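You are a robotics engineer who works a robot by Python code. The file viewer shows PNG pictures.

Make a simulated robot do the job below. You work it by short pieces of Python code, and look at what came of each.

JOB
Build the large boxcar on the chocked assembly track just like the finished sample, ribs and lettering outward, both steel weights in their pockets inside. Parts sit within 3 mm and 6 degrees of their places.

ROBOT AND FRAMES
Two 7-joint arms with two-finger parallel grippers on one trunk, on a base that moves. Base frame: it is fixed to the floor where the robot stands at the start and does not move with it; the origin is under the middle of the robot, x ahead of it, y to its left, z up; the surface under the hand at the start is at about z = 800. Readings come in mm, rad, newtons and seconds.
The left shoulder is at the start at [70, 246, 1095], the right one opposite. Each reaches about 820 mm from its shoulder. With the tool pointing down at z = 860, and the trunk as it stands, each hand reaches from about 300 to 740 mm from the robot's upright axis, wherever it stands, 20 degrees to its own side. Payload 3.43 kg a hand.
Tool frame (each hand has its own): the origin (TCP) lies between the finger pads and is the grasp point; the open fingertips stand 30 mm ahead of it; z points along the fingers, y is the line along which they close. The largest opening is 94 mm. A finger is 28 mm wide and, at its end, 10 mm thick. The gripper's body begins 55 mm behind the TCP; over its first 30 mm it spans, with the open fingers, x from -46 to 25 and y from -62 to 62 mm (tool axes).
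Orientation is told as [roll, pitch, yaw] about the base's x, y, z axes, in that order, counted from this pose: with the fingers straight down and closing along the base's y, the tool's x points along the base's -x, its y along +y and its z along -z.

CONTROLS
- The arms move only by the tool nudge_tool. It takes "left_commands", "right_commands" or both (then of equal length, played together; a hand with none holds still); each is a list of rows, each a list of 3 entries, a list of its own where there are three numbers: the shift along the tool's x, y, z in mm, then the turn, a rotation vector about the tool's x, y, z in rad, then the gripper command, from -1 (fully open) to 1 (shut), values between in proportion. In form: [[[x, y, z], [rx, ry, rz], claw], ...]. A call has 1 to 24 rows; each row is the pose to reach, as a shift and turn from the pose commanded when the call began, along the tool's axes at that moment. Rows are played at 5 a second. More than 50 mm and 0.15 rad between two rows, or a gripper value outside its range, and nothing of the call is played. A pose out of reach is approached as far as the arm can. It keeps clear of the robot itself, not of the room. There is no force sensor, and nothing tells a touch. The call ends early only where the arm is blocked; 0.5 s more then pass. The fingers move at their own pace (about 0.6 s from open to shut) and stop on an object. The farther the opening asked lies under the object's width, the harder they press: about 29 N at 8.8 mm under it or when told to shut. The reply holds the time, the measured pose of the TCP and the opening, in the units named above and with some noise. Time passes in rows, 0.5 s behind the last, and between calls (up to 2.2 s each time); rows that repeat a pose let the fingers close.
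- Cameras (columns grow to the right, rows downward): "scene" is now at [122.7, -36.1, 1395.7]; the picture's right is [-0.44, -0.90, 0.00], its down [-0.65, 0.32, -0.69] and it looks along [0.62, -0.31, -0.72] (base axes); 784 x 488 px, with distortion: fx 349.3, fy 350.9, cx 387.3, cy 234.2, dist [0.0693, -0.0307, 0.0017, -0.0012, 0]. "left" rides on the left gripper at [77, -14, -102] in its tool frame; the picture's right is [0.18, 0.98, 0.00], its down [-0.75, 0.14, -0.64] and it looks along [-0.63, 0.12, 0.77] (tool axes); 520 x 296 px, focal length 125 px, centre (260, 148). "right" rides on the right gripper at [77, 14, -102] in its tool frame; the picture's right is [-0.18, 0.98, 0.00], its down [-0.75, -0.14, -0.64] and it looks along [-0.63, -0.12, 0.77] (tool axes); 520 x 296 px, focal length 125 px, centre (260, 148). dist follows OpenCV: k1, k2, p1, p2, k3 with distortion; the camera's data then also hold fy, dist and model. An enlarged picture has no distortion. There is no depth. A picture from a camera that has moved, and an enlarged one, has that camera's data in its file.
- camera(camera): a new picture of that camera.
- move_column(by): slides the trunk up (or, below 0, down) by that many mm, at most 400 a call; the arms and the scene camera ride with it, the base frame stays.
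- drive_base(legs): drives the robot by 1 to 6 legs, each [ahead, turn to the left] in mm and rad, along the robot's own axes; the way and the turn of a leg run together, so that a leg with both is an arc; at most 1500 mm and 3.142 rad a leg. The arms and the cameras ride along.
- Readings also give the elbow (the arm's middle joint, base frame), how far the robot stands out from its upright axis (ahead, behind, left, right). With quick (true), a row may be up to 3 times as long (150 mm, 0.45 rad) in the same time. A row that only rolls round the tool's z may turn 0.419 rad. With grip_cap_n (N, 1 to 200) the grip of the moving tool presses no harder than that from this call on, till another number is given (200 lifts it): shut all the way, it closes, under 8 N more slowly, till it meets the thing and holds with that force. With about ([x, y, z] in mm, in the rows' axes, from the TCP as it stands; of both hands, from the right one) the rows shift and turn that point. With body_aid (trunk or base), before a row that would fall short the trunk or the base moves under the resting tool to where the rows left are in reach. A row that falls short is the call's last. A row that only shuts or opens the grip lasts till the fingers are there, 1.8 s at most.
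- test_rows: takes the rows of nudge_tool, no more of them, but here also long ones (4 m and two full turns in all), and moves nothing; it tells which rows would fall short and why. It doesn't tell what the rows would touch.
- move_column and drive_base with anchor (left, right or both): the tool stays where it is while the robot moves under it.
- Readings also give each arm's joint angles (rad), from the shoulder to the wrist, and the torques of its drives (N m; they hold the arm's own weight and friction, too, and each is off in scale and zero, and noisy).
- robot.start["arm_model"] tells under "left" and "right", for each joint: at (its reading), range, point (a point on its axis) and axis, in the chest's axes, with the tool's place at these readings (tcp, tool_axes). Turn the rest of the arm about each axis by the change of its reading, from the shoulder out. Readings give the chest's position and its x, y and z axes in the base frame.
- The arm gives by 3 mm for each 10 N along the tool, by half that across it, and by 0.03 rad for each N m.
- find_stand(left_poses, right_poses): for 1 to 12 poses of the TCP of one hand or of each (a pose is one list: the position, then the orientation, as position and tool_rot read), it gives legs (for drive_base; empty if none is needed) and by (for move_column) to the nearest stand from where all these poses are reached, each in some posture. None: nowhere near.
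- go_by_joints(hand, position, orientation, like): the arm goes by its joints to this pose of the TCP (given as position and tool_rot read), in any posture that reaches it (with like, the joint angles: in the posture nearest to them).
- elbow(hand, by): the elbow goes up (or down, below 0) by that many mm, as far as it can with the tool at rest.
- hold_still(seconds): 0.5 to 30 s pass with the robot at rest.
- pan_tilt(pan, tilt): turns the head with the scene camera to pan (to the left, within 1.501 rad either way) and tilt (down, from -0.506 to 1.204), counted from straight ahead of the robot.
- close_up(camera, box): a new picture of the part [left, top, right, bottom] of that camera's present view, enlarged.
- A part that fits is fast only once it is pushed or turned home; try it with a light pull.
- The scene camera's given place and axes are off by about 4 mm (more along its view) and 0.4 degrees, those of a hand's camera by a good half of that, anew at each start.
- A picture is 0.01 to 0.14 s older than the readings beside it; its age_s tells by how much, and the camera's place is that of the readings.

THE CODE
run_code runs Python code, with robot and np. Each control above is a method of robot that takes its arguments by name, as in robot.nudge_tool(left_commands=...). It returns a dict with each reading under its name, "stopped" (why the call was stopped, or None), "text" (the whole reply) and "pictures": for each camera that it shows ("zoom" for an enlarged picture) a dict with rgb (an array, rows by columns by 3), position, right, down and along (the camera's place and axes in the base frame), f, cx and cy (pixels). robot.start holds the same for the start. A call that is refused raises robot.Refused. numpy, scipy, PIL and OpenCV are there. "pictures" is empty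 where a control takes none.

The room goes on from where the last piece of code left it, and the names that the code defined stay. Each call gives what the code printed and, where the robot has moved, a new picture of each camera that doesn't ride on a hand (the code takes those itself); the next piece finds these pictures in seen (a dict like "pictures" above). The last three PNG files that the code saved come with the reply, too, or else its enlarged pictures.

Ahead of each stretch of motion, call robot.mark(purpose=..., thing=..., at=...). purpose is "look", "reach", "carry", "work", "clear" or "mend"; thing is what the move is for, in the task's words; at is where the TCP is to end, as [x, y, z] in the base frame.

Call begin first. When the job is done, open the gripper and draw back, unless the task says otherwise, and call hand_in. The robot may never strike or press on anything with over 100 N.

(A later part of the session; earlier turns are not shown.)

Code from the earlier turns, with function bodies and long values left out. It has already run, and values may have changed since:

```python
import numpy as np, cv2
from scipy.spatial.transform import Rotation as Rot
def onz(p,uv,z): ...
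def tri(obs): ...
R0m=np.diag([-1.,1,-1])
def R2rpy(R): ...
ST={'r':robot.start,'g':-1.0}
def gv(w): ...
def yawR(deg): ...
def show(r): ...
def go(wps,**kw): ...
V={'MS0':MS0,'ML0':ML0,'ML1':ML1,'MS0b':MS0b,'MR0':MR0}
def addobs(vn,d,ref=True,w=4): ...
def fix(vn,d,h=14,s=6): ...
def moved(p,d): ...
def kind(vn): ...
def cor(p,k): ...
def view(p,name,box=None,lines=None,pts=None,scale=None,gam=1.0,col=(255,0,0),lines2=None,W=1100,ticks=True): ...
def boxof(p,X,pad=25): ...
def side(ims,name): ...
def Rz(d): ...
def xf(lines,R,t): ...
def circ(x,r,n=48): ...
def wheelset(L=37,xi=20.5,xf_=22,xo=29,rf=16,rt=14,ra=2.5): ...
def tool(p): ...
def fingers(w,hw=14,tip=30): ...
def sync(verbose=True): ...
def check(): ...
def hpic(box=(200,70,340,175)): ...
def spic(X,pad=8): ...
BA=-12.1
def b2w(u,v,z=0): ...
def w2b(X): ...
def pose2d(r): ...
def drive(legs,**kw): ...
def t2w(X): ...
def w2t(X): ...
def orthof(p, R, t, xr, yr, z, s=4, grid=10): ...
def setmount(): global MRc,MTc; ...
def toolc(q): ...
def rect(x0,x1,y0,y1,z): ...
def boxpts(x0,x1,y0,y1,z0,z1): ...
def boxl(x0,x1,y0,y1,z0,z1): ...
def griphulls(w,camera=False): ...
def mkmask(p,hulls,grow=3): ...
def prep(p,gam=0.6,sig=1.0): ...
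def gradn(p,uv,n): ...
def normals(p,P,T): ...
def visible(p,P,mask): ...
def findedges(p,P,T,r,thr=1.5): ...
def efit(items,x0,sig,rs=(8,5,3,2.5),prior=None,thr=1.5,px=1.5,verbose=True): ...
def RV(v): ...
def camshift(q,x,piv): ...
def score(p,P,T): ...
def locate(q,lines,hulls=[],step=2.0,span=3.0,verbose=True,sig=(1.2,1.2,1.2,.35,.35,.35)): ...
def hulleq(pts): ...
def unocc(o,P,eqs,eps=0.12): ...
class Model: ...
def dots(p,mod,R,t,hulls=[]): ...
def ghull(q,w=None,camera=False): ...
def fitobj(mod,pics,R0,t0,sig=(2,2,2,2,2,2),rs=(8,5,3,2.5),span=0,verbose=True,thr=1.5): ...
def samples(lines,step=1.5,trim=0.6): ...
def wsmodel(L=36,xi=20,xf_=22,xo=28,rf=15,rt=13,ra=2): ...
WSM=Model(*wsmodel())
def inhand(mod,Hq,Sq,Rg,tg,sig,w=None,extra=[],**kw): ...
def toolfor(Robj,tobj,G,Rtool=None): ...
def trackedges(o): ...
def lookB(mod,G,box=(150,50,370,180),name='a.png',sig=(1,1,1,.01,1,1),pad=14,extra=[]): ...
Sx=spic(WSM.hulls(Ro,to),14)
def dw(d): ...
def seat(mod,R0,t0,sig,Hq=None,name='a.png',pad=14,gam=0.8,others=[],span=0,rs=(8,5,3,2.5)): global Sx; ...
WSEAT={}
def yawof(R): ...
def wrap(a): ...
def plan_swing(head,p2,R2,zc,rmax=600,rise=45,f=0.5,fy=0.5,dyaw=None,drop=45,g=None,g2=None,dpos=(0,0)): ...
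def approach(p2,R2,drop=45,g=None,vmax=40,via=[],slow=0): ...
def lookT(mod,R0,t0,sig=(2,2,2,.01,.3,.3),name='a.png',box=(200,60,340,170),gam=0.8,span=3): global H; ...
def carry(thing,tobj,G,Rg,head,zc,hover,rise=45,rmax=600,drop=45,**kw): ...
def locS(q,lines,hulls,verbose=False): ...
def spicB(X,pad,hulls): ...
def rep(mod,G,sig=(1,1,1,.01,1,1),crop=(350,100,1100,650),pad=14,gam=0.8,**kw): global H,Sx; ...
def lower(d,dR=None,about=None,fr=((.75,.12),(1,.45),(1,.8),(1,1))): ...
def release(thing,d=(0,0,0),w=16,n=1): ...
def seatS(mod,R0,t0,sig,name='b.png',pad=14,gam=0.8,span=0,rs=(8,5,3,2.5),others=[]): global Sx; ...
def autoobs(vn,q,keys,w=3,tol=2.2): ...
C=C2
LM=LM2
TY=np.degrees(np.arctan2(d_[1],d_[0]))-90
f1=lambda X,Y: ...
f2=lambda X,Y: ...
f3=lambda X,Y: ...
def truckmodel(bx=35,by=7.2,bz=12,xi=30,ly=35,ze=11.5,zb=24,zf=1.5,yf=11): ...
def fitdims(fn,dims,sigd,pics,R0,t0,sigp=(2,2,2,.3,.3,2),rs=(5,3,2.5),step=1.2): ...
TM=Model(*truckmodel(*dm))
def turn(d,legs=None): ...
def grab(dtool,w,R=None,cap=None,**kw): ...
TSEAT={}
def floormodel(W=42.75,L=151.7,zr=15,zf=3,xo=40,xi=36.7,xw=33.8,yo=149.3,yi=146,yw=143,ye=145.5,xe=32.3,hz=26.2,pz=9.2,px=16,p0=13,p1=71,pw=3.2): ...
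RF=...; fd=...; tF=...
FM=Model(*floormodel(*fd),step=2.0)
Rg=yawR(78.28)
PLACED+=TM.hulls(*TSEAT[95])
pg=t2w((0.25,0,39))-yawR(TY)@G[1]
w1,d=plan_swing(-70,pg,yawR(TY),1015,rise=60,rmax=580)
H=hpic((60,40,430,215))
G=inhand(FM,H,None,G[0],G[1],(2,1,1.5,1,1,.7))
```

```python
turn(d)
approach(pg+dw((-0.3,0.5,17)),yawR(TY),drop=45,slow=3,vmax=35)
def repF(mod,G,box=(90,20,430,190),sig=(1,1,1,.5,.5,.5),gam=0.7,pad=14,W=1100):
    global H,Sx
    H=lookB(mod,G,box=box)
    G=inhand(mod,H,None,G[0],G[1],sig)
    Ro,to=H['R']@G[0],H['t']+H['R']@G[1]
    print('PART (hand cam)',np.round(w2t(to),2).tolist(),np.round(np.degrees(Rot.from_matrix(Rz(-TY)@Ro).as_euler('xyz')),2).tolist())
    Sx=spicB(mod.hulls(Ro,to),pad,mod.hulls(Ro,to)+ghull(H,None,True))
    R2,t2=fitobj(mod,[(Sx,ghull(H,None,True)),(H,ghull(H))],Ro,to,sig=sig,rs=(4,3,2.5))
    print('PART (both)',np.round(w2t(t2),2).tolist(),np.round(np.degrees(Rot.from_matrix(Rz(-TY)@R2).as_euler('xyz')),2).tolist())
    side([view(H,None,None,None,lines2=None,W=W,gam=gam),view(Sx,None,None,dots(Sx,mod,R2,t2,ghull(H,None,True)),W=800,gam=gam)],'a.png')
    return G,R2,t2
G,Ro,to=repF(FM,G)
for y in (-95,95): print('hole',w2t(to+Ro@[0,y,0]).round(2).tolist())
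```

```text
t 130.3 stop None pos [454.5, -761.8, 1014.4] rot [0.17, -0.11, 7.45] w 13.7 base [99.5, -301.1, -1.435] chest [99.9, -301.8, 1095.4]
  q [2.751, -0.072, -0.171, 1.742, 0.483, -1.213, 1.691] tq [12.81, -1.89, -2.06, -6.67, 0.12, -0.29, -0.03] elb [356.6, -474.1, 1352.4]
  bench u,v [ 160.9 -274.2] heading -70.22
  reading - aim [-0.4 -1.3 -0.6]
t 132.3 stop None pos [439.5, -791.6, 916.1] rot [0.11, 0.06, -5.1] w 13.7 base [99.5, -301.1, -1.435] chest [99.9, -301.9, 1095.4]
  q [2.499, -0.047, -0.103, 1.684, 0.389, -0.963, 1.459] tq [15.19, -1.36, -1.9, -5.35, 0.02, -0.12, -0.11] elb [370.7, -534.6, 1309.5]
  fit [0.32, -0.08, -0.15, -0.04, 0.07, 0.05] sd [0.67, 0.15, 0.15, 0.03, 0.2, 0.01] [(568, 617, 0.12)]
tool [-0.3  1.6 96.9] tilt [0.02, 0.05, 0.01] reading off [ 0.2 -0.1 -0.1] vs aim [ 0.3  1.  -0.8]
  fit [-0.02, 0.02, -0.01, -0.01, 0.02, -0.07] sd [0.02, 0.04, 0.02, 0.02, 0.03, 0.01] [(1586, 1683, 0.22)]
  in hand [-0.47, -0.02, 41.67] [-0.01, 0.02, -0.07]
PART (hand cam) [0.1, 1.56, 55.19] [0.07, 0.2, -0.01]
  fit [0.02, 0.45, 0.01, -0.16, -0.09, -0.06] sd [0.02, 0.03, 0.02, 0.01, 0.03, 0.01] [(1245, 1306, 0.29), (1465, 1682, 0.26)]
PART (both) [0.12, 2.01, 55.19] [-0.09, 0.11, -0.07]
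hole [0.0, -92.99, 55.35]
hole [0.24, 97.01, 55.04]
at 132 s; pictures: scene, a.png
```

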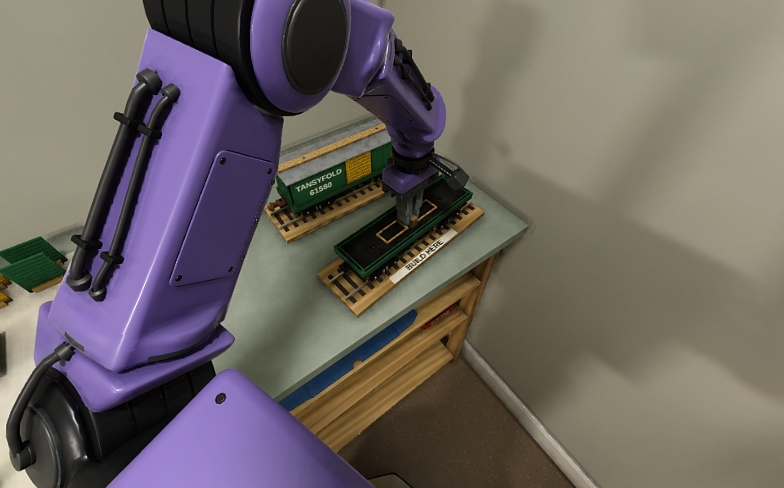

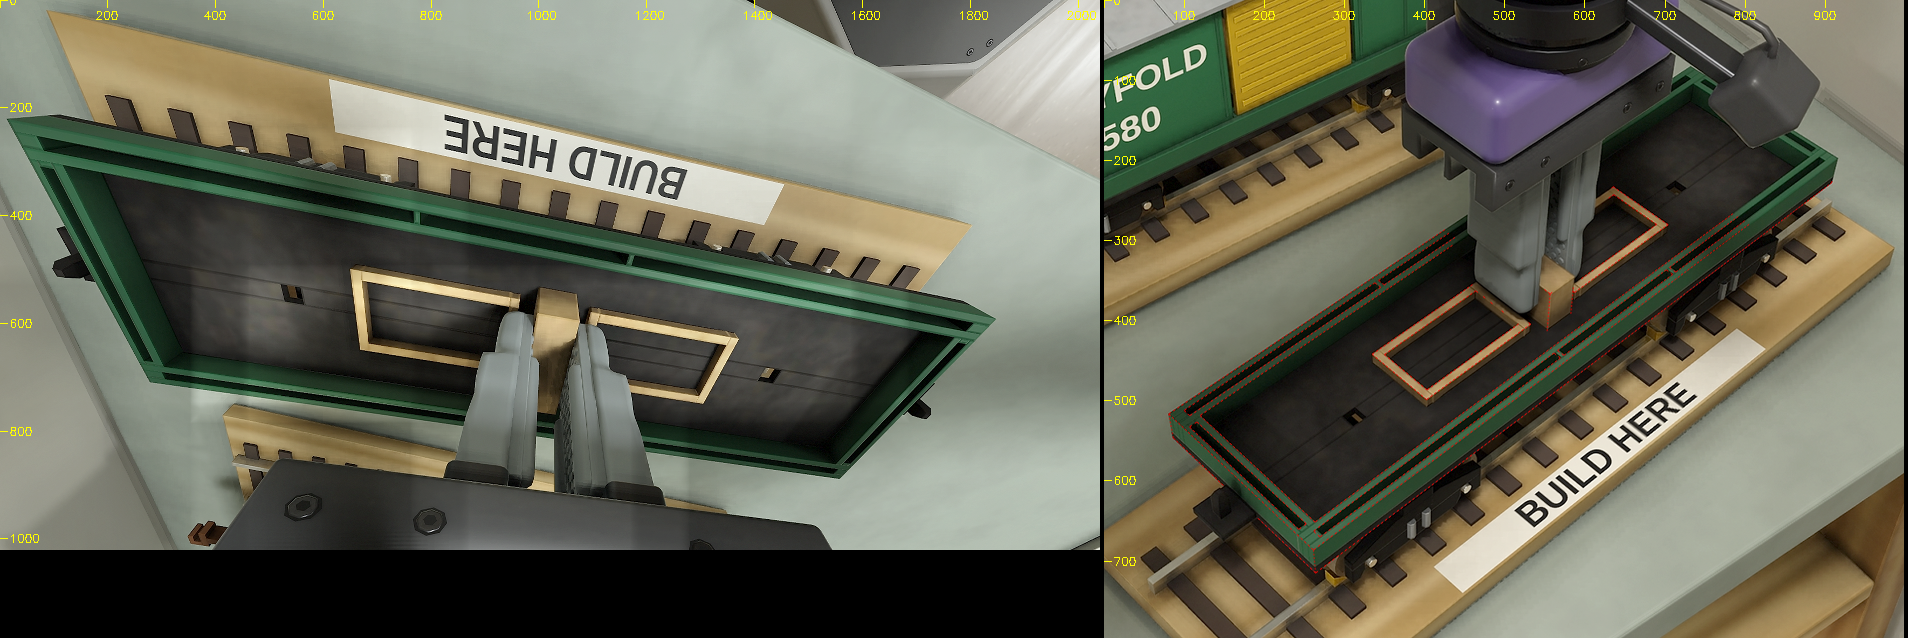

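```python
lower(dw((0.1,-1.6,-15.9)),fr=((.85,.05),(1,.2),(1,.45),(1,.7),(1,.9),(1,1)))
G,Ro,to=repF(FM,G,W=900)
```

```text
t 133.8 stop None pos [438.1, -792.9, 897.9] rot [0.0, -0.06, -5.1] w 13.7 base [99.5, -301.1, -1.435] chest [99.8, -301.8, 1095.4]
  q [2.461, -0.047, -0.101, 1.676, 0.382, -0.925, 1.447] tq [14.91, -1.23, -2.05, -5.18, -0.02, -0.12, -0.08] elb [367.3, -542.6, 1301.5]
  fit [0.22, -0.71, 0.44, -0.01, 0.1, 0.03] sd [0.62, 0.14, 0.16, 0.03, 0.2, 0.01] [(526, 570, 0.12)]
tool [-0.3 -0.7 81. ] tilt [-0.05, 0.09, -0.01] reading off [ 0.  -0.7  0.4] vs aim [ 0.2  0.4 -0.7]
  fit [0.0, -0.0, 0.0, -0.0, -0.0, -0.01] sd [0.02, 0.04, 0.02, 0.02, 0.03, 0.01] [(1568, 1683, 0.21)]
  in hand [-0.47, -0.02, 41.67] [-0.0, -0.0, -0.01]
PART (hand cam) [0.1, -0.74, 39.35] [-0.0, 0.24, -0.04]
  fit [0.02, 0.42, 0.01, -0.15, -0.11, -0.06] sd [0.02, 0.03, 0.02, 0.01, 0.03, 0.01] [(1216, 1291, 0.34), (1446, 1682, 0.26)]
PART (both) [0.12, -0.31, 39.36] [-0.15, 0.13, -0.1]
at 134 s; pictures: scene, a.png
```

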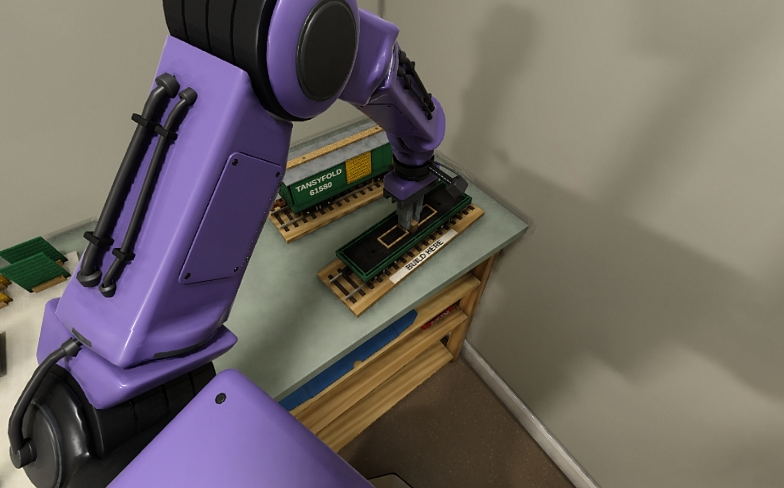

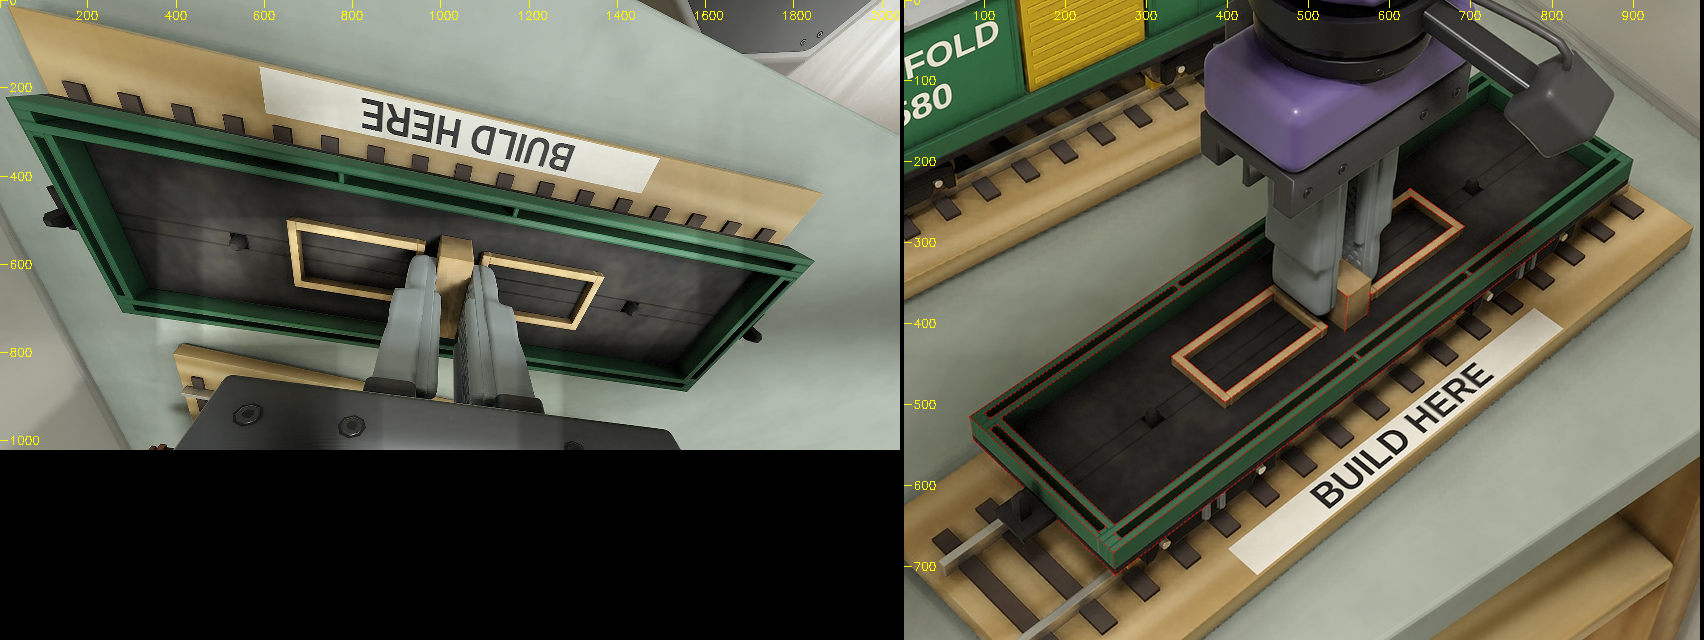

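```python
# tray map edges, to refine the stored scene views
def boxmodel(a,b,h): return boxl(-a,a,-b,b,0,h),[boxpts(-a,a,-b,b,0,h)]
ZT=811.8
def polyw(ks): return np.array([LM[k] for k in ks])
TRAYL=[polyw(['rbNL','rbNR','rbFR','rbFL','rbNL']),polyw(['s2NL','s2NR','s2FR','s2FL','s2NL']),polyw(['trNL','trNR']),np.array([LM['trNR'],LM['trNR']+b2w(440,0)]),np.array([LM['trNL'],LM['trNL']+b2w(200,0)])]
FML=[l for l in FM.lines if len(l)==5 and abs(l[:,2].mean()-15.03)<.1]
for k in ['MS6','MS8','MS9']:
    q=cor(V[k],'S'); C[k]=locS(q,TRAYL+xf(FML,RF,tF),[],verbose=True)
w1c=np.mean([LM[k] for k in ['w1NL','w1NR','w1FL','w1FR']],axis=0); w1c[2]=ZT
RW1,tW1,wd=fitdims(boxmodel,[25,12,15.3],[1,1,1],[(C[k],[]) for k in ['MS2','MS5','MS9','ML0','ML1']],Rz(103.5),w1c,sigp=(1,1,.1,.1,.1,2),rs=(4,3,2.5))
print(tW1,np.degrees(Rot.from_matrix(RW1).as_euler('xyz')))
WM=Model(*boxmodel(*wd),step=1.0)
a=[tri([(C['MS2'],u),(C['MS5'],v)])[0] for u,v in [((631,360),(931,396)),((748,324),(1041,425)),((763,355),(1023,459)),((645,391),(909,429))]]
print(np.array(a)); c_=np.mean(a,axis=0); c_[2]=ZT; d_=a[0]+a[3]-a[1]-a[2]
RW2,tW2=fitobj(WM,[(C['MS2'],[]),(C['MS5'],[]),(C['MS9'],[])],Rz(np.degrees(np.arctan2(d_[1],d_[0]))),c_,sig=(1,1,.1,.1,.1,2),rs=(4,3,2.5))
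print(tW2,w2b(tW2),np.degrees(Rot.from_matrix(RW2).as_euler('xyz')))
view(C['MS6'],'a.png',W=1500,gam=0.8)
view(C['MS2'],'b.png',(180,30,1300,400),W=1700,gam=0.8);
```

```text
fit [-0.18, -0.34, 0.01, 0.04, 0.02, 0.03] sd [0.39, 0.37, 0.39, 0.03, 0.03, 0.02] [(693, 832, 0.18)]
  fit [-0.31, -0.29, 0.16, 0.02, 0.02, 0.03] sd [0.33, 0.37, 0.39, 0.03, 0.03, 0.02] [(562, 578, 0.17)]
  fit [-0.22, -0.23, -0.1, 0.04, 0.02, 0.02] sd [0.19, 0.23, 0.3, 0.02, 0.02, 0.01] [(1772, 2014, 0.19)]
  fit [0.03, 0.33, 0.09, 0.02, -0.0, 0.13, 25.03, 11.54, 15.93] sd [0.05, 0.04, 0.08, 0.09, 0.09, 0.1, 0.04, 0.03, 0.11] [(185, 219, 0.21), (206, 220, 0.38), (199, 220, 0.43), (175, 220, 0.42), (104, 220, 1.14)]
[577.6 -86.7 811.9] [  0.   -0.  103.6]
[[885.7 -28.6 827.3]
 [886.2 -77.9 829.8]
 [865.5 -79.  827.5]
 [860.6 -29.9 828.6]]
  fit [-0.0, -1.13, -0.01, 0.04, -0.01, -0.15] sd [0.06, 0.13, 0.09, 0.09, 0.09, 0.22] [(187, 260, 0.48), (179, 258, 0.21), (185, 258, 0.21)]
[875.6 -53.8 811.8] [867.5 130.9 811.8] [ 0. -0. 93.]
at 134 s; pictures: a.png, b.png
```

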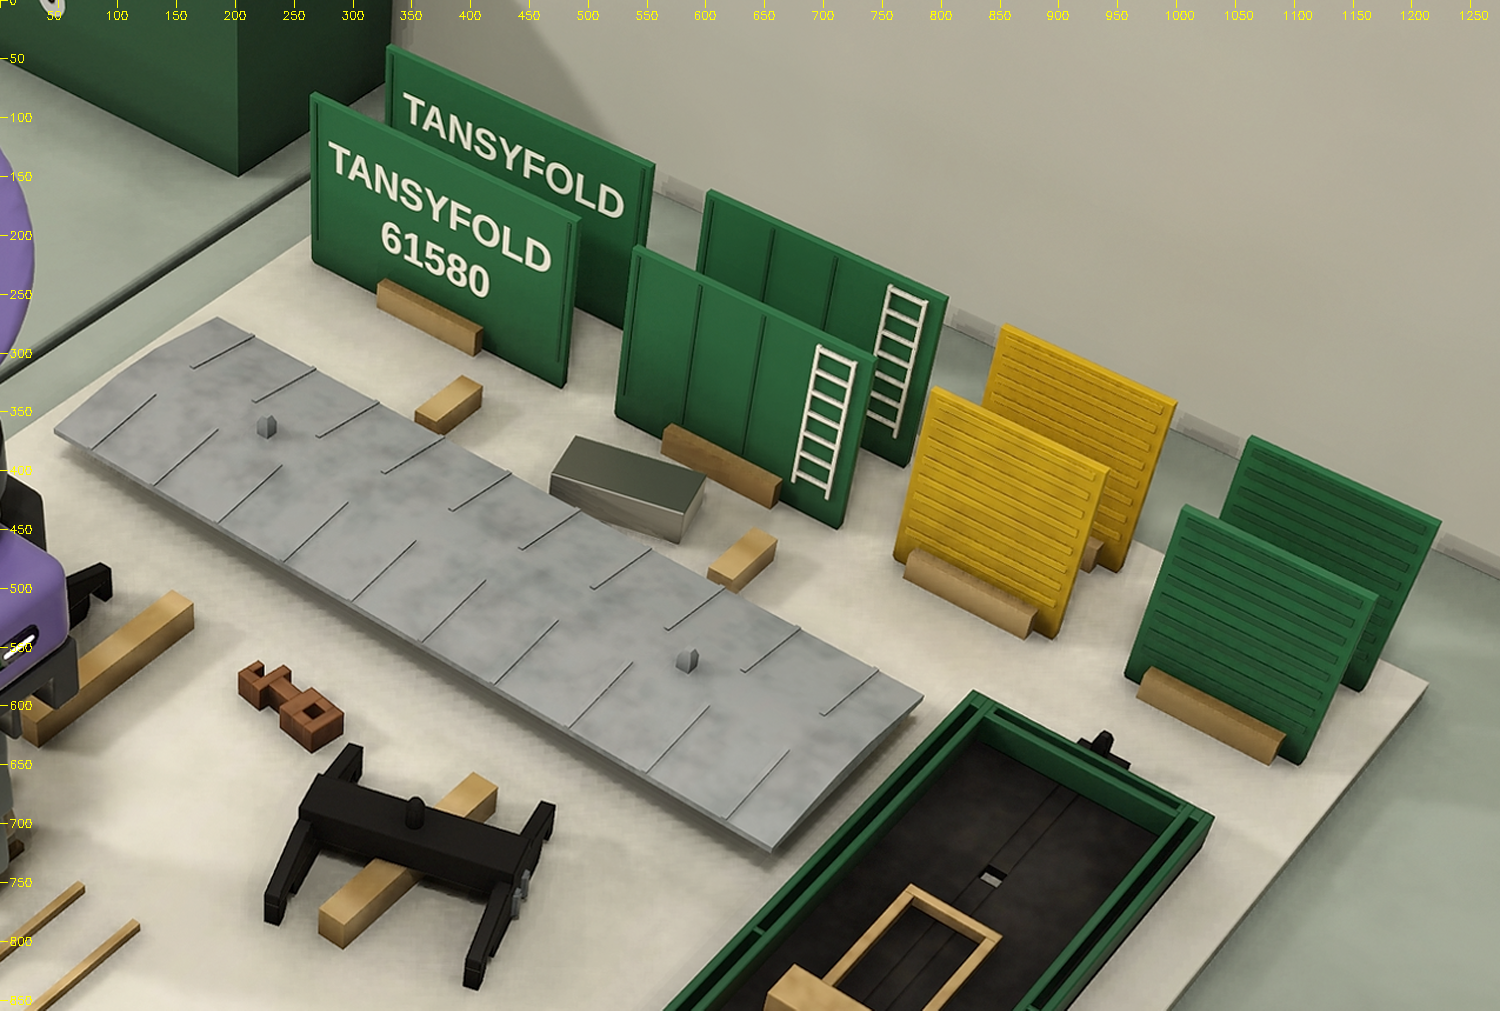

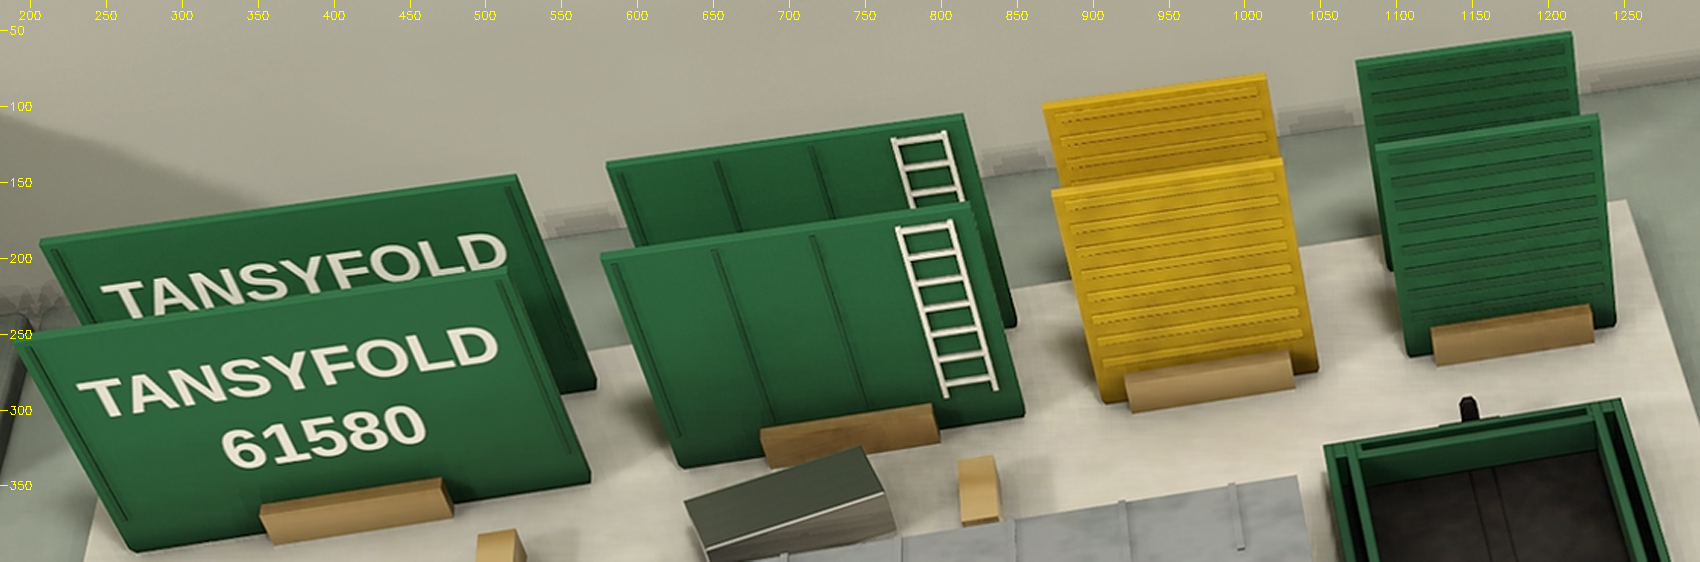

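```python
g6=lambda X,Y:((X+.5)/1.1767-.5,(Y+.5)/1.1767-.5); g2=lambda X,Y:(180+(X+.5)/1.518-.5,30+(Y+.5)/1.518-.5)
PD=dict(T1=((311,96),(577,222),(14,341),(509,275)),T2=((386,48),(650,168),(40,246),(516,181)),L1=((634,249),(873,360),(601,259),(969,208)),L2=((707,193),(945,300),(607,168),(964,119)),
 D1=((933,390),(1106,472),(1052,195),(1282,163)),D2=((1002,327),(1173,405),(1043,108),(1266,78)),E1=((1182,509),(1375,600),(1376,150),(1598,120)),E2=((1248,440),(1438,526),(1356,66),(1571,37)))
# panel frame: origin at the middle of the bottom edge, y along it, z up, the outer face toward -x
def panelmodel(hl,h,ht):
    ln=[rect(-ht,ht,-hl,hl,h)]+[[(a*ht,b*hl,4),(a*ht,b*hl,h)] for a in (-1,1) for b in (-1,1)]
    return ln,[boxpts(-ht,ht,-hl,hl,0,h)]
PAN={}
for k,(a,b,c_,d_) in PD.items():
    A,e1=tri([(C['MS6'],g6(*a)),(C['MS2'],g2(*c_))]); B,e2=tri([(C['MS6'],g6(*b)),(C['MS2'],g2(*d_))])
    print(k,w2b(A),w2b(B),round(np.linalg.norm(A-B),1),e1,e2)
    o_=(A+B)/2+b2w(1.4,0); h=o_[2]-ZT; o_[2]=ZT
    PAN[k]=[Rz(BA),o_,(np.linalg.norm(A-B)/2,h,1.4)]
for k in PAN:
    oth=xf(panelmodel(*PAN[k[0]+'1'][2])[1],*PAN[k[0]+'1'][:2]) if k[1]=='2' else []
    R,t,dm=fitdims(panelmodel,PAN[k][2],[.7,1,.4],[(C[v],oth) for v in ['MS2','MS6','MS9','MS5']],PAN[k][0],PAN[k][1],sigp=(1.5,1.5,.01,.05,1.5,.7),rs=(3,2.5,2),step=2)
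    PAN[k]=[R,t,dm]; print(k,w2b(t),'top',w2b(t+R@[0,0,dm[1]]),np.round(dm*[2,1,2],2).tolist(),np.degrees(Rot.from_matrix(Rz(-BA)@R).as_euler('xyz')))
a=[tri([(C['MS2'],u),(C['MS6'],g6(*v))])[0] for u,v in [((229,620),(55,429)),((259,465),(217,318)),((1035,343),(923,697)),((1059,482),(770,848)),((411,488),(266,416)),((885,410),(687,651))]]
print(w2b(a))
```

```text
T1 [903.1 310.9 888. ] [902.9 187.4 887.8] 123.5 [0.4, 0.4] [0.19, 0.19]
T2 [947.6 311.2 887.8] [947.3 187.7 888.2] 123.5 [0.22, 0.22] [0.13, 0.13]
L1 [904.2 163.6 887.4] [903.6  66.4 888.1] 97.2 [0.28, 0.28] [0.28, 0.28]
L2 [948.5 163.6 887.6] [948.2  65.9 888.2] 97.7 [0.11, 0.11] [0.11, 0.11]
D1 [904.4  43.8 887.5] [903.7 -19.6 888. ] 63.3 [0.18, 0.18] [0.05, 0.05]
D2 [947.9  43.7 888.3] [947.3 -19.6 888.6] 63.3 [0.07, 0.07] [0.02, 0.02]
E1 [904.  -45.9 887.6] [ 905.5 -109.3  886.4] 63.4 [0.17, 0.17] [0.02, 0.02]
E2 [948.6 -45.7 887.6] [ 950.1 -109.1  886.6] 63.4 [0.14, 0.14] [0.08, 0.08]
  fit [2.42, 0.24, 0.0, 0.0, -1.92, 0.13, 61.78, 76.35, 1.65] sd [0.28, 0.16, 0.01, 0.05, 0.2, 0.1, 0.08, 0.22, 0.05] [(181, 234, 0.63), (229, 234, 0.11), (228, 234, 0.18), (204, 234, 0.21)]
T1 [906.8 249.4 811.8] top [904.3 249.4 888.1] [123.56, 76.35, 3.3] [-0.  -1.9  0.1]
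  fit [-1.45, -1.61, 0.0, 0.01, -0.26, 0.16, 61.43, 77.84, 1.66] sd [0.41, 0.23, 0.01, 0.05, 0.28, 0.1, 0.13, 0.25, 0.05] [(159, 210, 0.34), (195, 213, 0.1), (187, 211, 0.17), (197, 213, 0.2)]
T2 [947.4 247.8 811.8] top [947.  247.8 889.6] [122.87, 77.84, 3.32] [ 0.  -0.3  0.2]
  fit [1.58, -0.4, 0.0, -0.01, -1.89, 0.04, 48.8, 76.56, 1.67] sd [0.29, 0.12, 0.01, 0.05, 0.23, 0.12, 0.07, 0.23, 0.05] [(206, 208, 0.47), (203, 208, 0.09), (203, 208, 0.15), (201, 208, 0.21)]
L1 [906.9 114.6 811.8] top [904.3 114.6 888.3] [97.6, 76.56, 3.33] [-0.  -1.9  0. ]
  fit [1.29, -0.31, 0.0, -0.0, -1.88, 0.11, 48.69, 77.03, 1.63] sd [0.42, 0.15, 0.01, 0.05, 0.34, 0.12, 0.09, 0.25, 0.05] [(177, 185, 0.39), (170, 187, 0.07), (167, 187, 0.14), (169, 187, 0.17)]
L2 [951.  114.4 811.8] top [948.5 114.4 888.8] [97.37, 77.03, 3.25] [-0.  -1.9  0.1]
  fit [2.26, -0.05, 0.0, 0.0, -2.31, 0.16, 31.83, 76.14, 1.61] sd [0.29, 0.08, 0.01, 0.05, 0.3, 0.17, 0.05, 0.24, 0.06] [(175, 175, 0.15), (161, 174, 0.11), (142, 174, 0.21), (160, 174, 0.17)]
D1 [907.7  12.  811.8] top [904.6  12.  887.9] [63.66, 76.14, 3.22] [-0.  -2.3  0.2]
  fit [2.83, -0.04, -0.0, -0.01, -2.09, 0.08, 31.79, 76.45, 1.62] sd [0.51, 0.13, 0.01, 0.05, 0.4, 0.2, 0.06, 0.29, 0.06] [(107, 107, 0.34), (136, 154, 0.12), (136, 154, 0.14), (134, 154, 0.18)]
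D2 [951.8  12.  811.8] top [949.1  12.  888.2] [63.58, 76.45, 3.24] [-0.  -2.1  0.1]
  fit [2.12, -0.04, 0.0, 0.01, -2.06, 0.1, 31.95, 75.67, 1.55] sd [0.4, 0.06, 0.01, 0.05, 0.42, 0.18, 0.04, 0.28, 0.06] [(175, 175, 0.32), (140, 174, 0.15), (146, 174, 0.37), (142, 174, 0.15)]
E1 [908.2 -77.7 811.8] top [905.5 -77.7 887.4] [63.91, 75.67, 3.1] [ 0.  -2.1  0.1]
  fit [1.33, -0.17, 0.0, 0.0, -1.6, 0.16, 31.94, 75.97, 1.58] sd [0.7, 0.07, 0.01, 0.05, 0.63, 0.2, 0.05, 0.31, 0.06] [(148, 148, 0.24), (120, 154, 0.26), (120, 154, 0.31), (119, 154, 0.22)]
E2 [952.1 -77.6 811.8] top [950.  -77.6 887.7] [63.89, 75.97, 3.16] [-0.  -1.6  0.2]
[[746.6 296.  833.3]
 [834.6 297.4 832.3]
 [833.7  -8.4 833.2]
 [746.7  -8.  832.7]
 [786.7 231.1 848.7]
 [787.2  53.3 848.3]]
at 134 s; pictures: none, as the robot has not moved
```

```python
release('car floor',(0,0.2,-0.2),w=24)
pg=tW1+[0,0,16+21]; Rg=yawR(-76.4)
w1,d=plan_swing(2,pg,Rg,960,rise=45,g=gv(38),rmax=570)
robot.mark(purpose='reach',thing='first steel weight',at=pg.tolist())
go(w1,blend=0.8,wmax=0.14)
FS=seatS(FM,Rz(TY),t2w((0.2,0,39)),(1,1,.5,.5,.5,.5),gam=0.7,rs=(4,3,2.5))
```

```text
t 134.4 stop None pos [438.1, -793.0, 897.8] rot [0.0, -0.06, -5.1] w 23.5 base [99.5, -301.1, -1.435] chest [99.6, -301.6, 1095.4]
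  q [2.459, -0.047, -0.101, 1.676, 0.382, -0.925, 1.447] tq [14.54, -0.64, -1.98, -5.26, 0.06, -0.29, -0.05] elb [367.3, -542.6, 1301.5]
robot frame: from [533.3 270.7 898.3] mid [483.1 283.1 960. ] to [432.9 295.4 848.9] yaw 77 by -144 turn 72.2
t 137.7 stop None pos [445.2, -742.2, 960.7] rot [0.0, -0.17, -76.83] w 37.6 base [99.5, -301.1, -1.435] chest [99.7, -301.6, 1095.3]
  q [2.737, 0.255, 0.051, 1.883, -0.056, -1.026, 0.531] tq [11.56, -3.73, 0.94, -4.94, 0.09, -0.17, -0.04] elb [442.1, -465.8, 1341.6]
  fit [-0.58, 0.2, 0.83, -0.1, 0.02, -0.08] sd [0.16, 0.16, 0.25, 0.04, 0.06, 0.03] [(1780, 1839, 0.13)]
SEAT [-0.38, 0.2, 39.83] [-0.1, 0.02, -0.08]
at 138 s; pictures: scene, b.png
```

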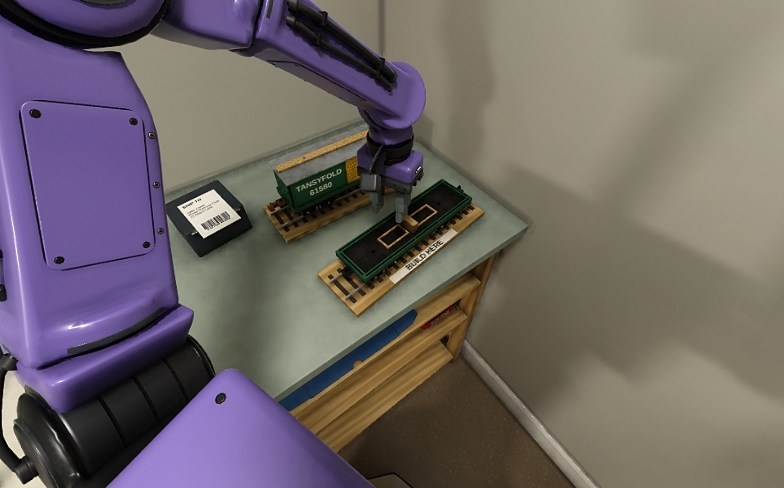

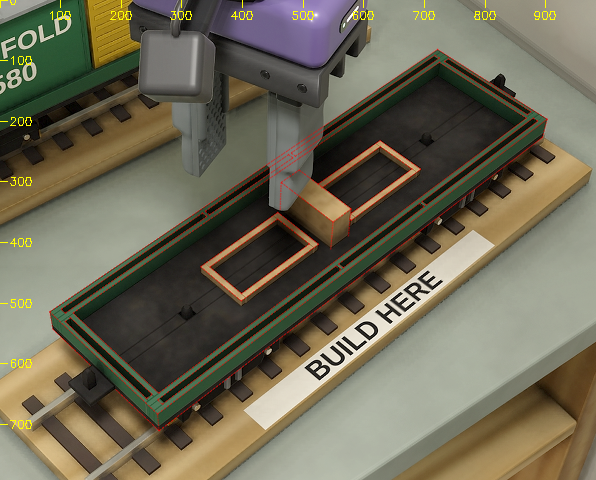

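```python
H=lookB(None,None,box=(130,20,400,200),extra=FM.hulls(Rz(TY),t2w((0.2,0,39))))
FS=fitobj(FM,[(H,ghull(H)),(Sx,ghull(H,None,True))],Rz(TY),t2w((0.2,0,39)),sig=(1,1,.5,.3,.3,.3),rs=(4,3,2.5))
print(w2t(FS[1]).round(2).tolist(),np.degrees(Rot.from_matrix(Rz(-TY)@FS[0]).as_euler('xyz')).round(2).tolist())
turn(d)
approach(pg+b2w(-0.5,0.5,0.5),Rg,g=gv(38),slow=3)
G=lookT(WM,Rz(-76.4),tW1,sig=(2,2,2,.3,.3,.5),box=(190,50,350,170),gam=0.8)
```

```text
fit [0.45, 1.22, -0.45, 0.08, 0.04, -0.0] sd [0.79, 0.55, 0.24, 0.13, 0.18, 0.02] [(247, 283, 0.1)]
tool [  1.3  50.9 143.3] tilt [-0.12, -0.09, -71.79] reading off [ 0.4  1.4 -0.4] vs aim [0.7 0.  0.1]
  fit [-0.0, -0.27, 0.03, -0.2, -0.19, -0.12] sd [0.02, 0.02, 0.04, 0.02, 0.04, 0.01] [(956, 965, 0.22), (1773, 1837, 0.16)]
[0.2, -0.27, 39.03] [-0.2, -0.19, -0.12]
t 141.4 stop None pos [625.3, -109.5, 960.5] rot [0.06, -0.11, -4.81] w 37.6 base [96.8, -302.2, -0.178] chest [99.8, -301.7, 1095.3]
  q [2.735, 0.253, 0.049, 1.881, -0.056, -1.025, 0.531] tq [11.93, -3.67, 1.03, -5.12, 0.0, -0.21, -0.07] elb [361.6, -28.8, 1341.8]
  bench u,v [ 160.8 -274.1] heading 1.73
  reading - aim [-0.6  0.8  0.5]
t 144.7 stop None pos [576.1, -87.3, 850.4] rot [-0.23, -0.29, -76.43] w 37.6 base [96.8, -302.2, -0.178] chest [99.8, -301.4, 1095.3]
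  q [2.573, 0.578, 0.108, 2.08, -0.717, -0.806, -0.38] tq [11.07, -5.53, 2.93, -2.66, -0.03, -0.15, -0.07] elb [392.3, 52.2, 1287.3]
  fit [-0.79, -0.42, 3.12, 0.11, 0.02, -0.14] sd [0.14, 0.05, 0.3, 0.2, 0.22, 0.09] [(211, 259, 0.21)]
part in tool [2.11, -0.45, 35.11] yaw off -0.14 tool vs aim [ 0.9 -1.6  0.7] [-0.32, -0.3, -76.45]
at 145 s; pictures: scene, a.png
```

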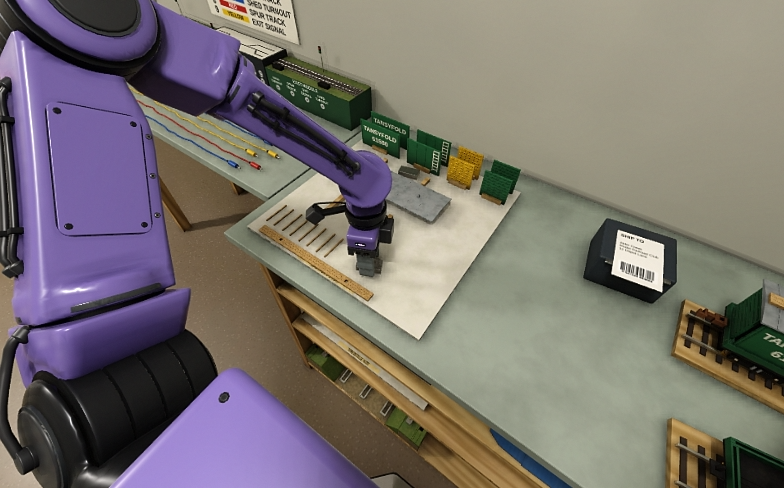

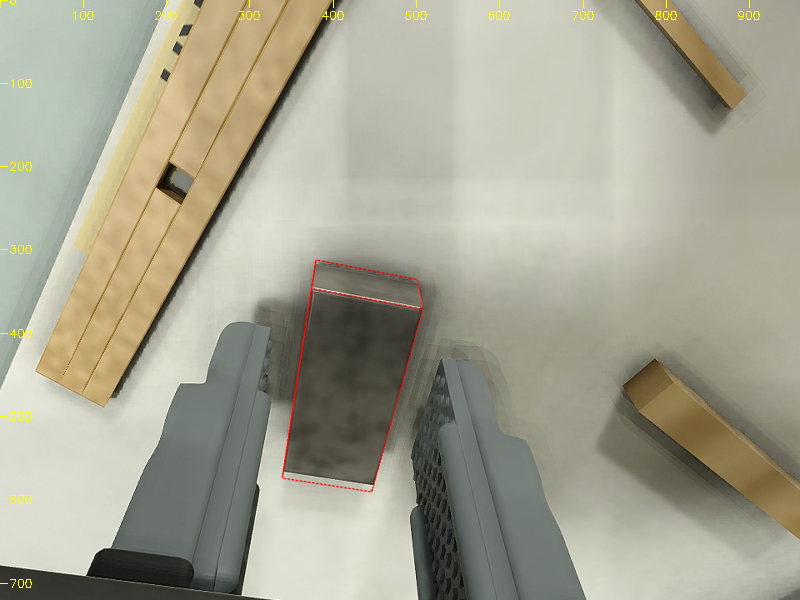

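```python
Hl=locate(H,TRAYL[:1]+[LM['trNL']+np.array([[0,0,0],LM['trNR']-LM['trNL']])],span=2)
R_,t_,wd=fitdims(boxmodel,[25,12,15.5],[1,1,1],[(Hl,ghull(Hl)),(C['MS2'],[]),(C['MS5'],[]),(C['ML1'],[])],Rz(-76.4),tW1,sigp=(1,1,.1,.1,.1,1),rs=(8,5,3,2.5))
WM=Model(*boxmodel(*wd),step=1.0)
R,t=fitobj(WM,[(H,ghull(H))],Rz(-76.4),tW1,sig=(2,2,1,.3,.3,.5),span=2); g=H['R'].T@(t-H['t']); print(g)
view(H,'a.png',(280,280,600,620),dots(H,WM,R,t,ghull(H)),W=700);
```

```text
fit [-0.11, -0.36, 0.52, -0.1, -0.06, 0.04] sd [0.58, 0.85, 0.46, 0.25, 0.25, 0.05] [(142, 150, 0.07)]
  fit [0.06, -0.03, 0.07, 0.01, 0.01, -0.0, 24.98, 11.61, 15.94] sd [0.06, 0.04, 0.08, 0.09, 0.09, 0.09, 0.05, 0.03, 0.12] [(74, 220, 1.08), (178, 219, 0.33), (208, 220, 0.47), (159, 220, 0.56)]
  fit [-0.47, -0.32, 2.14, 0.08, 0.09, -0.15] sd [0.14, 0.05, 0.3, 0.21, 0.22, 0.09] [(207, 262, 0.23)]
[ 1.8 -0.4 36.1]
at 145 s; pictures: a.png
```

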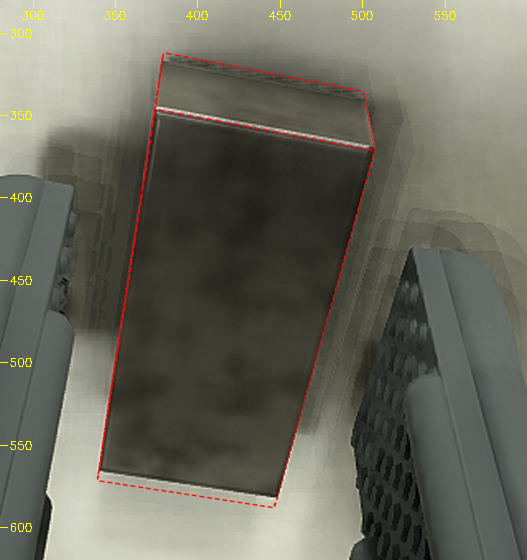

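```python
for z in (826.8,827.8):
    Pq=onz(Hl,[(374,346),(507,369),(447,582),(340,566.5)],z); print(z,((Pq-tW1)@Rz(-76.4)).round(2).tolist())
print(((onz(Hl,[(379,313),(502,336)],811.8)-tW1)@Rz(-76.4)).round(2).tolist())
for k,uv in [('MS5',[(641,926),(786,956),(770,1009),(623,979)]),('MS2',[(905,855),(941,896),(1070,820),(1031,779)])]:
    print(k,((onz(C[k],uv,827.8)-tW1)@Rz(-76.4)).round(2).tolist())
```

```text
826.8 [[-23.34, -11.98, 14.91], [-23.65, 11.82, 14.91], [26.49, 11.66, 14.91], [26.68, -11.97, 14.91]]
827.8 [[-23.76, -11.99, 15.91], [-24.07, 11.62, 15.91], [25.68, 11.47, 15.91], [25.87, -11.97, 15.91]]
[[-23.61, -11.89, -0.09], [-23.71, 12.06, -0.09]]
MS5 [[-24.69, 10.49, 15.91], [25.08, 11.53, 15.91], [25.02, -10.56, 15.91], [-24.38, -12.01, 15.91]]
MS2 [[-25.29, 10.25, 15.91], [-24.6, -12.23, 15.91], [25.1, -12.86, 15.91], [24.46, 11.0, 15.91]]
at 145 s; pictures: none, as the robot has not moved
```

```python
WM=Model(*boxmodel(25,11.95,15),step=1.0)
R,t=fitobj(WM,[(Hl,ghull(Hl))],Rz(-76.4),tW1+Rz(-76.4)@[1.5,-0.1,0],sig=(2,2,1,.3,.3,.5),rs=(4,3,2.5)); g=Hl['R'].T@(t-Hl['t']); print(g)
grab((0.3,g[1]+0.05,g[2]-36.6),30,R=Rg)
H=hpic((190,50,350,170)); G=inhand(WM,H,None,R0m,(g[0]-0.3,0,36.8),(2,.5,1.5,1,1,.5),span=1.5,rs=(5,3,2.5))
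FS=(Rz(TY-0.08),t2w((0.2,-0.25,39.0)))
def f2w(X): return np.array(X,float)@FS[0].T+FS[1]
def w2f(X): return (np.array(X,float)-FS[1])@FS[0]
FY=TY-0.08
CAR=[]   # (model,R,t) of the parts on the floor
def caredges(q):
    o=np.array(q['position']); v=FM.vis(q,*FS); P=FM.P[v]@FS[0].T+FS[1]; T=FM.T[v]@FS[0].T
    return [np.array([a-b*.5,a+b*.5]) for a,b in zip(P,T)]
def carhulls(): return [h for m_,R,t in CAR for h in m_.hulls(R,t)]
def hideby(q,lines,hulls):
    P,T=samples(lines,2.0); ok=unocc(np.array(q['position']),P,[hulleq(h) for h in hulls])
    return [np.array([a-b*.5,a+b*.5]) for a,b in zip(P[ok],T[ok])]
def refedges(q): return caredges(q)+hideby(q,trackedges(q['position']),[f2w(boxpts(-44,44,-153,153,-26,15)),f2w(boxpts(-10,10,-168,168,0,18))])
def lookC(mod,G,box=(150,40,370,180)):
    Hq=hpic(box); Hq['w']=ST['r']['left_gripper_width']; raw=Hq['t']
    hull=mod.hulls(Hq['R']@G[0],Hq['t']+Hq['R']@G[1]) if mod else []
    Hq=locate(Hq,refedges(Hq),hull+carhulls())
    print('tool',w2f(Hq['t']).round(2).tolist(),'tilt',np.round(np.degrees(R2rpy(FS[0].T@Hq['R'])),2).tolist(),'reading off',Hq['t']-raw,'vs aim',(Hq['t']-ST['cp'])@FS[0])
    return Hq
def spicC(X,pad,hulls):
    ym=w2f(np.vstack(X))[:,1].mean(); q=spic(list(X)+[f2w([(-43,ym,0),(43,ym,15)])],pad)
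    return locS(q,refedges(q),list(hulls)+carhulls())
def pose_f(R,t): return np.round(w2f(t),2).tolist(),np.round(np.degrees(Rot.from_matrix(FS[0].T@R).as_euler('xyz')),2).tolist()
def repC(mod,G,sig=(1,.5,1,1,1,.5),crop=(350,150,1000,700),pad=20,gam=0.7,box=(150,40,370,180),rs=(5,3,2.5),useS=True,**kw):
    global H,Sx
    H=lookC(mod,G,box)
    Ro,to=H['R']@G[0],H['t']+H['R']@G[1]
    Sx=spicC(mod.hulls(Ro,to),pad,mod.hulls(Ro,to)+ghull(H,None,True))
    pics=[(H,ghull(H))]+([(Sx,ghull(H,None,True))] if useS else [])
    Ro,to=fitobj(mod,pics,Ro,to,sig=sig,rs=rs,**kw); G=(H['R'].T@Ro,H['R'].T@(to-H['t']))
    print('PART',*pose_f(Ro,to),'in hand',G[1].round(2).tolist())
    side([view(H,None,crop,dots(H,mod,Ro,to,ghull(H)),W=750,gam=gam),view(Sx,None,None,dots(Sx,mod,Ro,to,ghull(H,None,True)),W=650,gam=gam)],'a.png')
    return G,Ro,to
Rg=yawR(FY-90)
pg=carry('first steel weight',f2w((0,-41.9,3.5)),G,Rg,-73,975,10,rmax=585)
approach(pg+[0,0,11],Rg,drop=50,slow=3)
G,Ro,to=repC(WM,G)
```

```text
fit [-0.18, 0.0, 0.12, 0.08, 0.43, -0.07] sd [0.17, 0.05, 0.24, 0.21, 0.2, 0.09] [(216, 259, 0.31)]
[ 0.6 -0.  38.6]
t 145.3 stop None pos [575.8, -87.7, 849.9] rot [0.4, -0.29, -76.43] w 23.8 base [96.8, -302.2, -0.178] chest [99.6, -301.5, 1095.4]
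  q [2.576, 0.569, 0.105, 2.087, -0.731, -0.789, -0.372] tq [9.81, -4.99, 2.6, -0.8, 0.29, -0.34, -0.1] elb [393.9, 50.8, 1286.2]
  fit [-0.71, 0.04, -1.04, 0.18, 0.25, 0.02] sd [0.18, 0.12, 0.28, 0.43, 0.25, 0.2] [(109, 123, 0.13)]
  in hand [1.01, 0.04, 37.84] [0.18, 0.25, 0.02]
robot frame: from [430.8 298.4 847.4] mid [496.  294.1 975. ] to [561.2 289.7 897.1] yaw -66 by 56 turn -74.7
t 147.4 stop None pos [640.3, -103.3, 974.6] rot [-0.11, -0.11, -48.41] w 23.8 base [96.8, -302.2, -0.178] chest [99.8, -300.6, 1096.1]
  q [2.71, 0.433, 0.161, 1.813, -0.23, -1.175, -0.054] tq [13.39, -4.58, 2.94, -4.95, -0.03, -0.19, -0.1] elb [368.8, 19.9, 1327.3]
t 151.3 stop None pos [434.2, -769.7, 975.8] rot [0.0, 0.0, -123.24] w 23.8 base [99.3, -306.0, -1.484] chest [99.6, -301.1, 1095.9]
  q [2.707, 0.445, 0.173, 1.812, -0.246, -1.183, -0.038] tq [13.03, -4.09, 3.0, -5.54, 0.12, -0.31, -0.11] elb [484.1, -475.7, 1321.9]
  bench u,v [ 160.5 -273.5] heading -72.96
  reading - aim [-0.2  0.3  0.8]
t 153.6 stop None pos [436.4, -835.6, 910.1] rot [-0.06, -0.23, -95.23] w 23.8 base [99.3, -306.0, -1.482] chest [99.7, -301.1, 1095.9]
  q [2.4, 0.278, 0.136, 1.534, -0.094, -1.056, 0.26] tq [16.56, -3.47, 1.63, -5.26, 0.01, -0.2, -0.06] elb [446.2, -554.3, 1284.0]
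  fit [-1.09, 0.33, -0.86, 0.08, -0.09, 0.16] sd [0.11, 0.21, 0.09, 0.09, 0.04, 0.03] [(640, 661, 0.15)]
tool [0.21, -42.51, 51.65] tilt [-0.05, -0.12, -90.1] reading off [-0.9  0.5 -0.9] vs aim [ 0.2  0.4 -0.7]
  fit [-0.02, -0.03, 0.2, 0.26, 0.11, 0.1] sd [0.13, 0.09, 0.18, 0.34, 0.2, 0.18] [(104, 125, 0.15), (57, 101, 0.52)]
PART [0.19, -41.57, 14.01] [0.4, 0.24, -89.98] in hand [1.03, 0.01, 37.64]
at 154 s; pictures: scene, a.png
```

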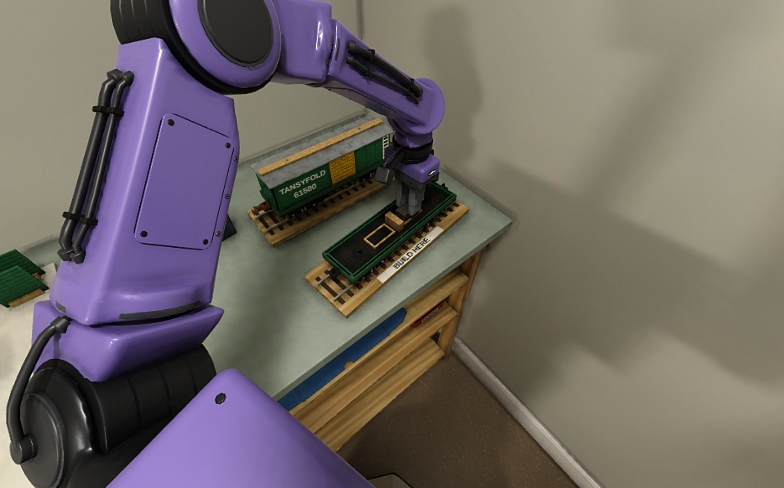

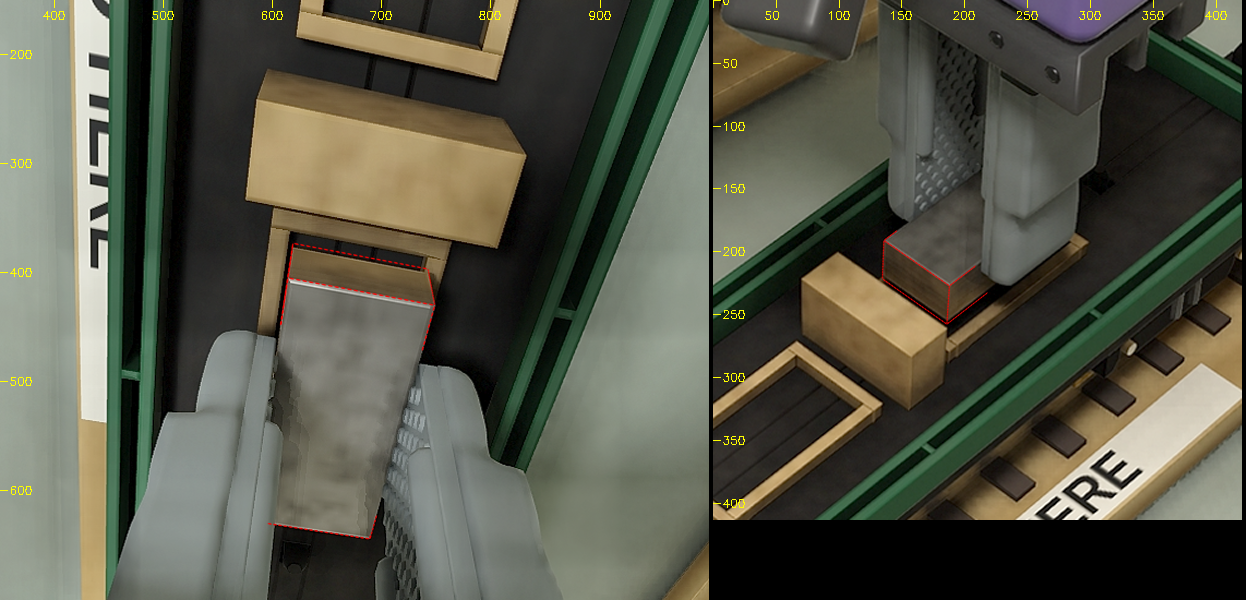

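```python
def df(d): return FS[0]@np.array(d,float)
lower(df((-0.15,-0.25,-9.9)),fr=((1,.2),(1,.5),(1,.8),(1,1)))
G,Ro,to=repC(WM,G)
```

```text
t 154.6 stop None pos [435.8, -836.9, 899.4] rot [-0.06, -0.23, -95.23] w 23.8 base [99.3, -306.0, -1.482] chest [99.7, -300.9, 1095.9]
  q [2.377, 0.274, 0.136, 1.531, -0.101, -1.033, 0.253] tq [14.89, -3.42, 1.28, -5.16, 0.08, -0.3, -0.06] elb [444.3, -556.5, 1280.1]
  fit [-0.7, 0.35, 0.43, 0.15, -0.09, 0.04] sd [0.1, 0.19, 0.09, 0.09, 0.03, 0.03] [(615, 635, 0.16)]
tool [0.26, -42.96, 42.01] tilt [-0.05, -0.17, -90.12] reading off [-0.6  0.6  0.4] vs aim [ 0.4  0.2 -0.4]
  fit [0.17, 0.01, -0.23, -0.04, -0.15, -0.03] sd [0.15, 0.09, 0.2, 0.35, 0.21, 0.18] [(96, 125, 0.17), (50, 101, 0.46)]
PART [0.24, -42.21, 4.13] [0.35, 0.04, -90.03] in hand [0.86, 0.02, 37.88]
at 155 s; pictures: scene, a.png
```

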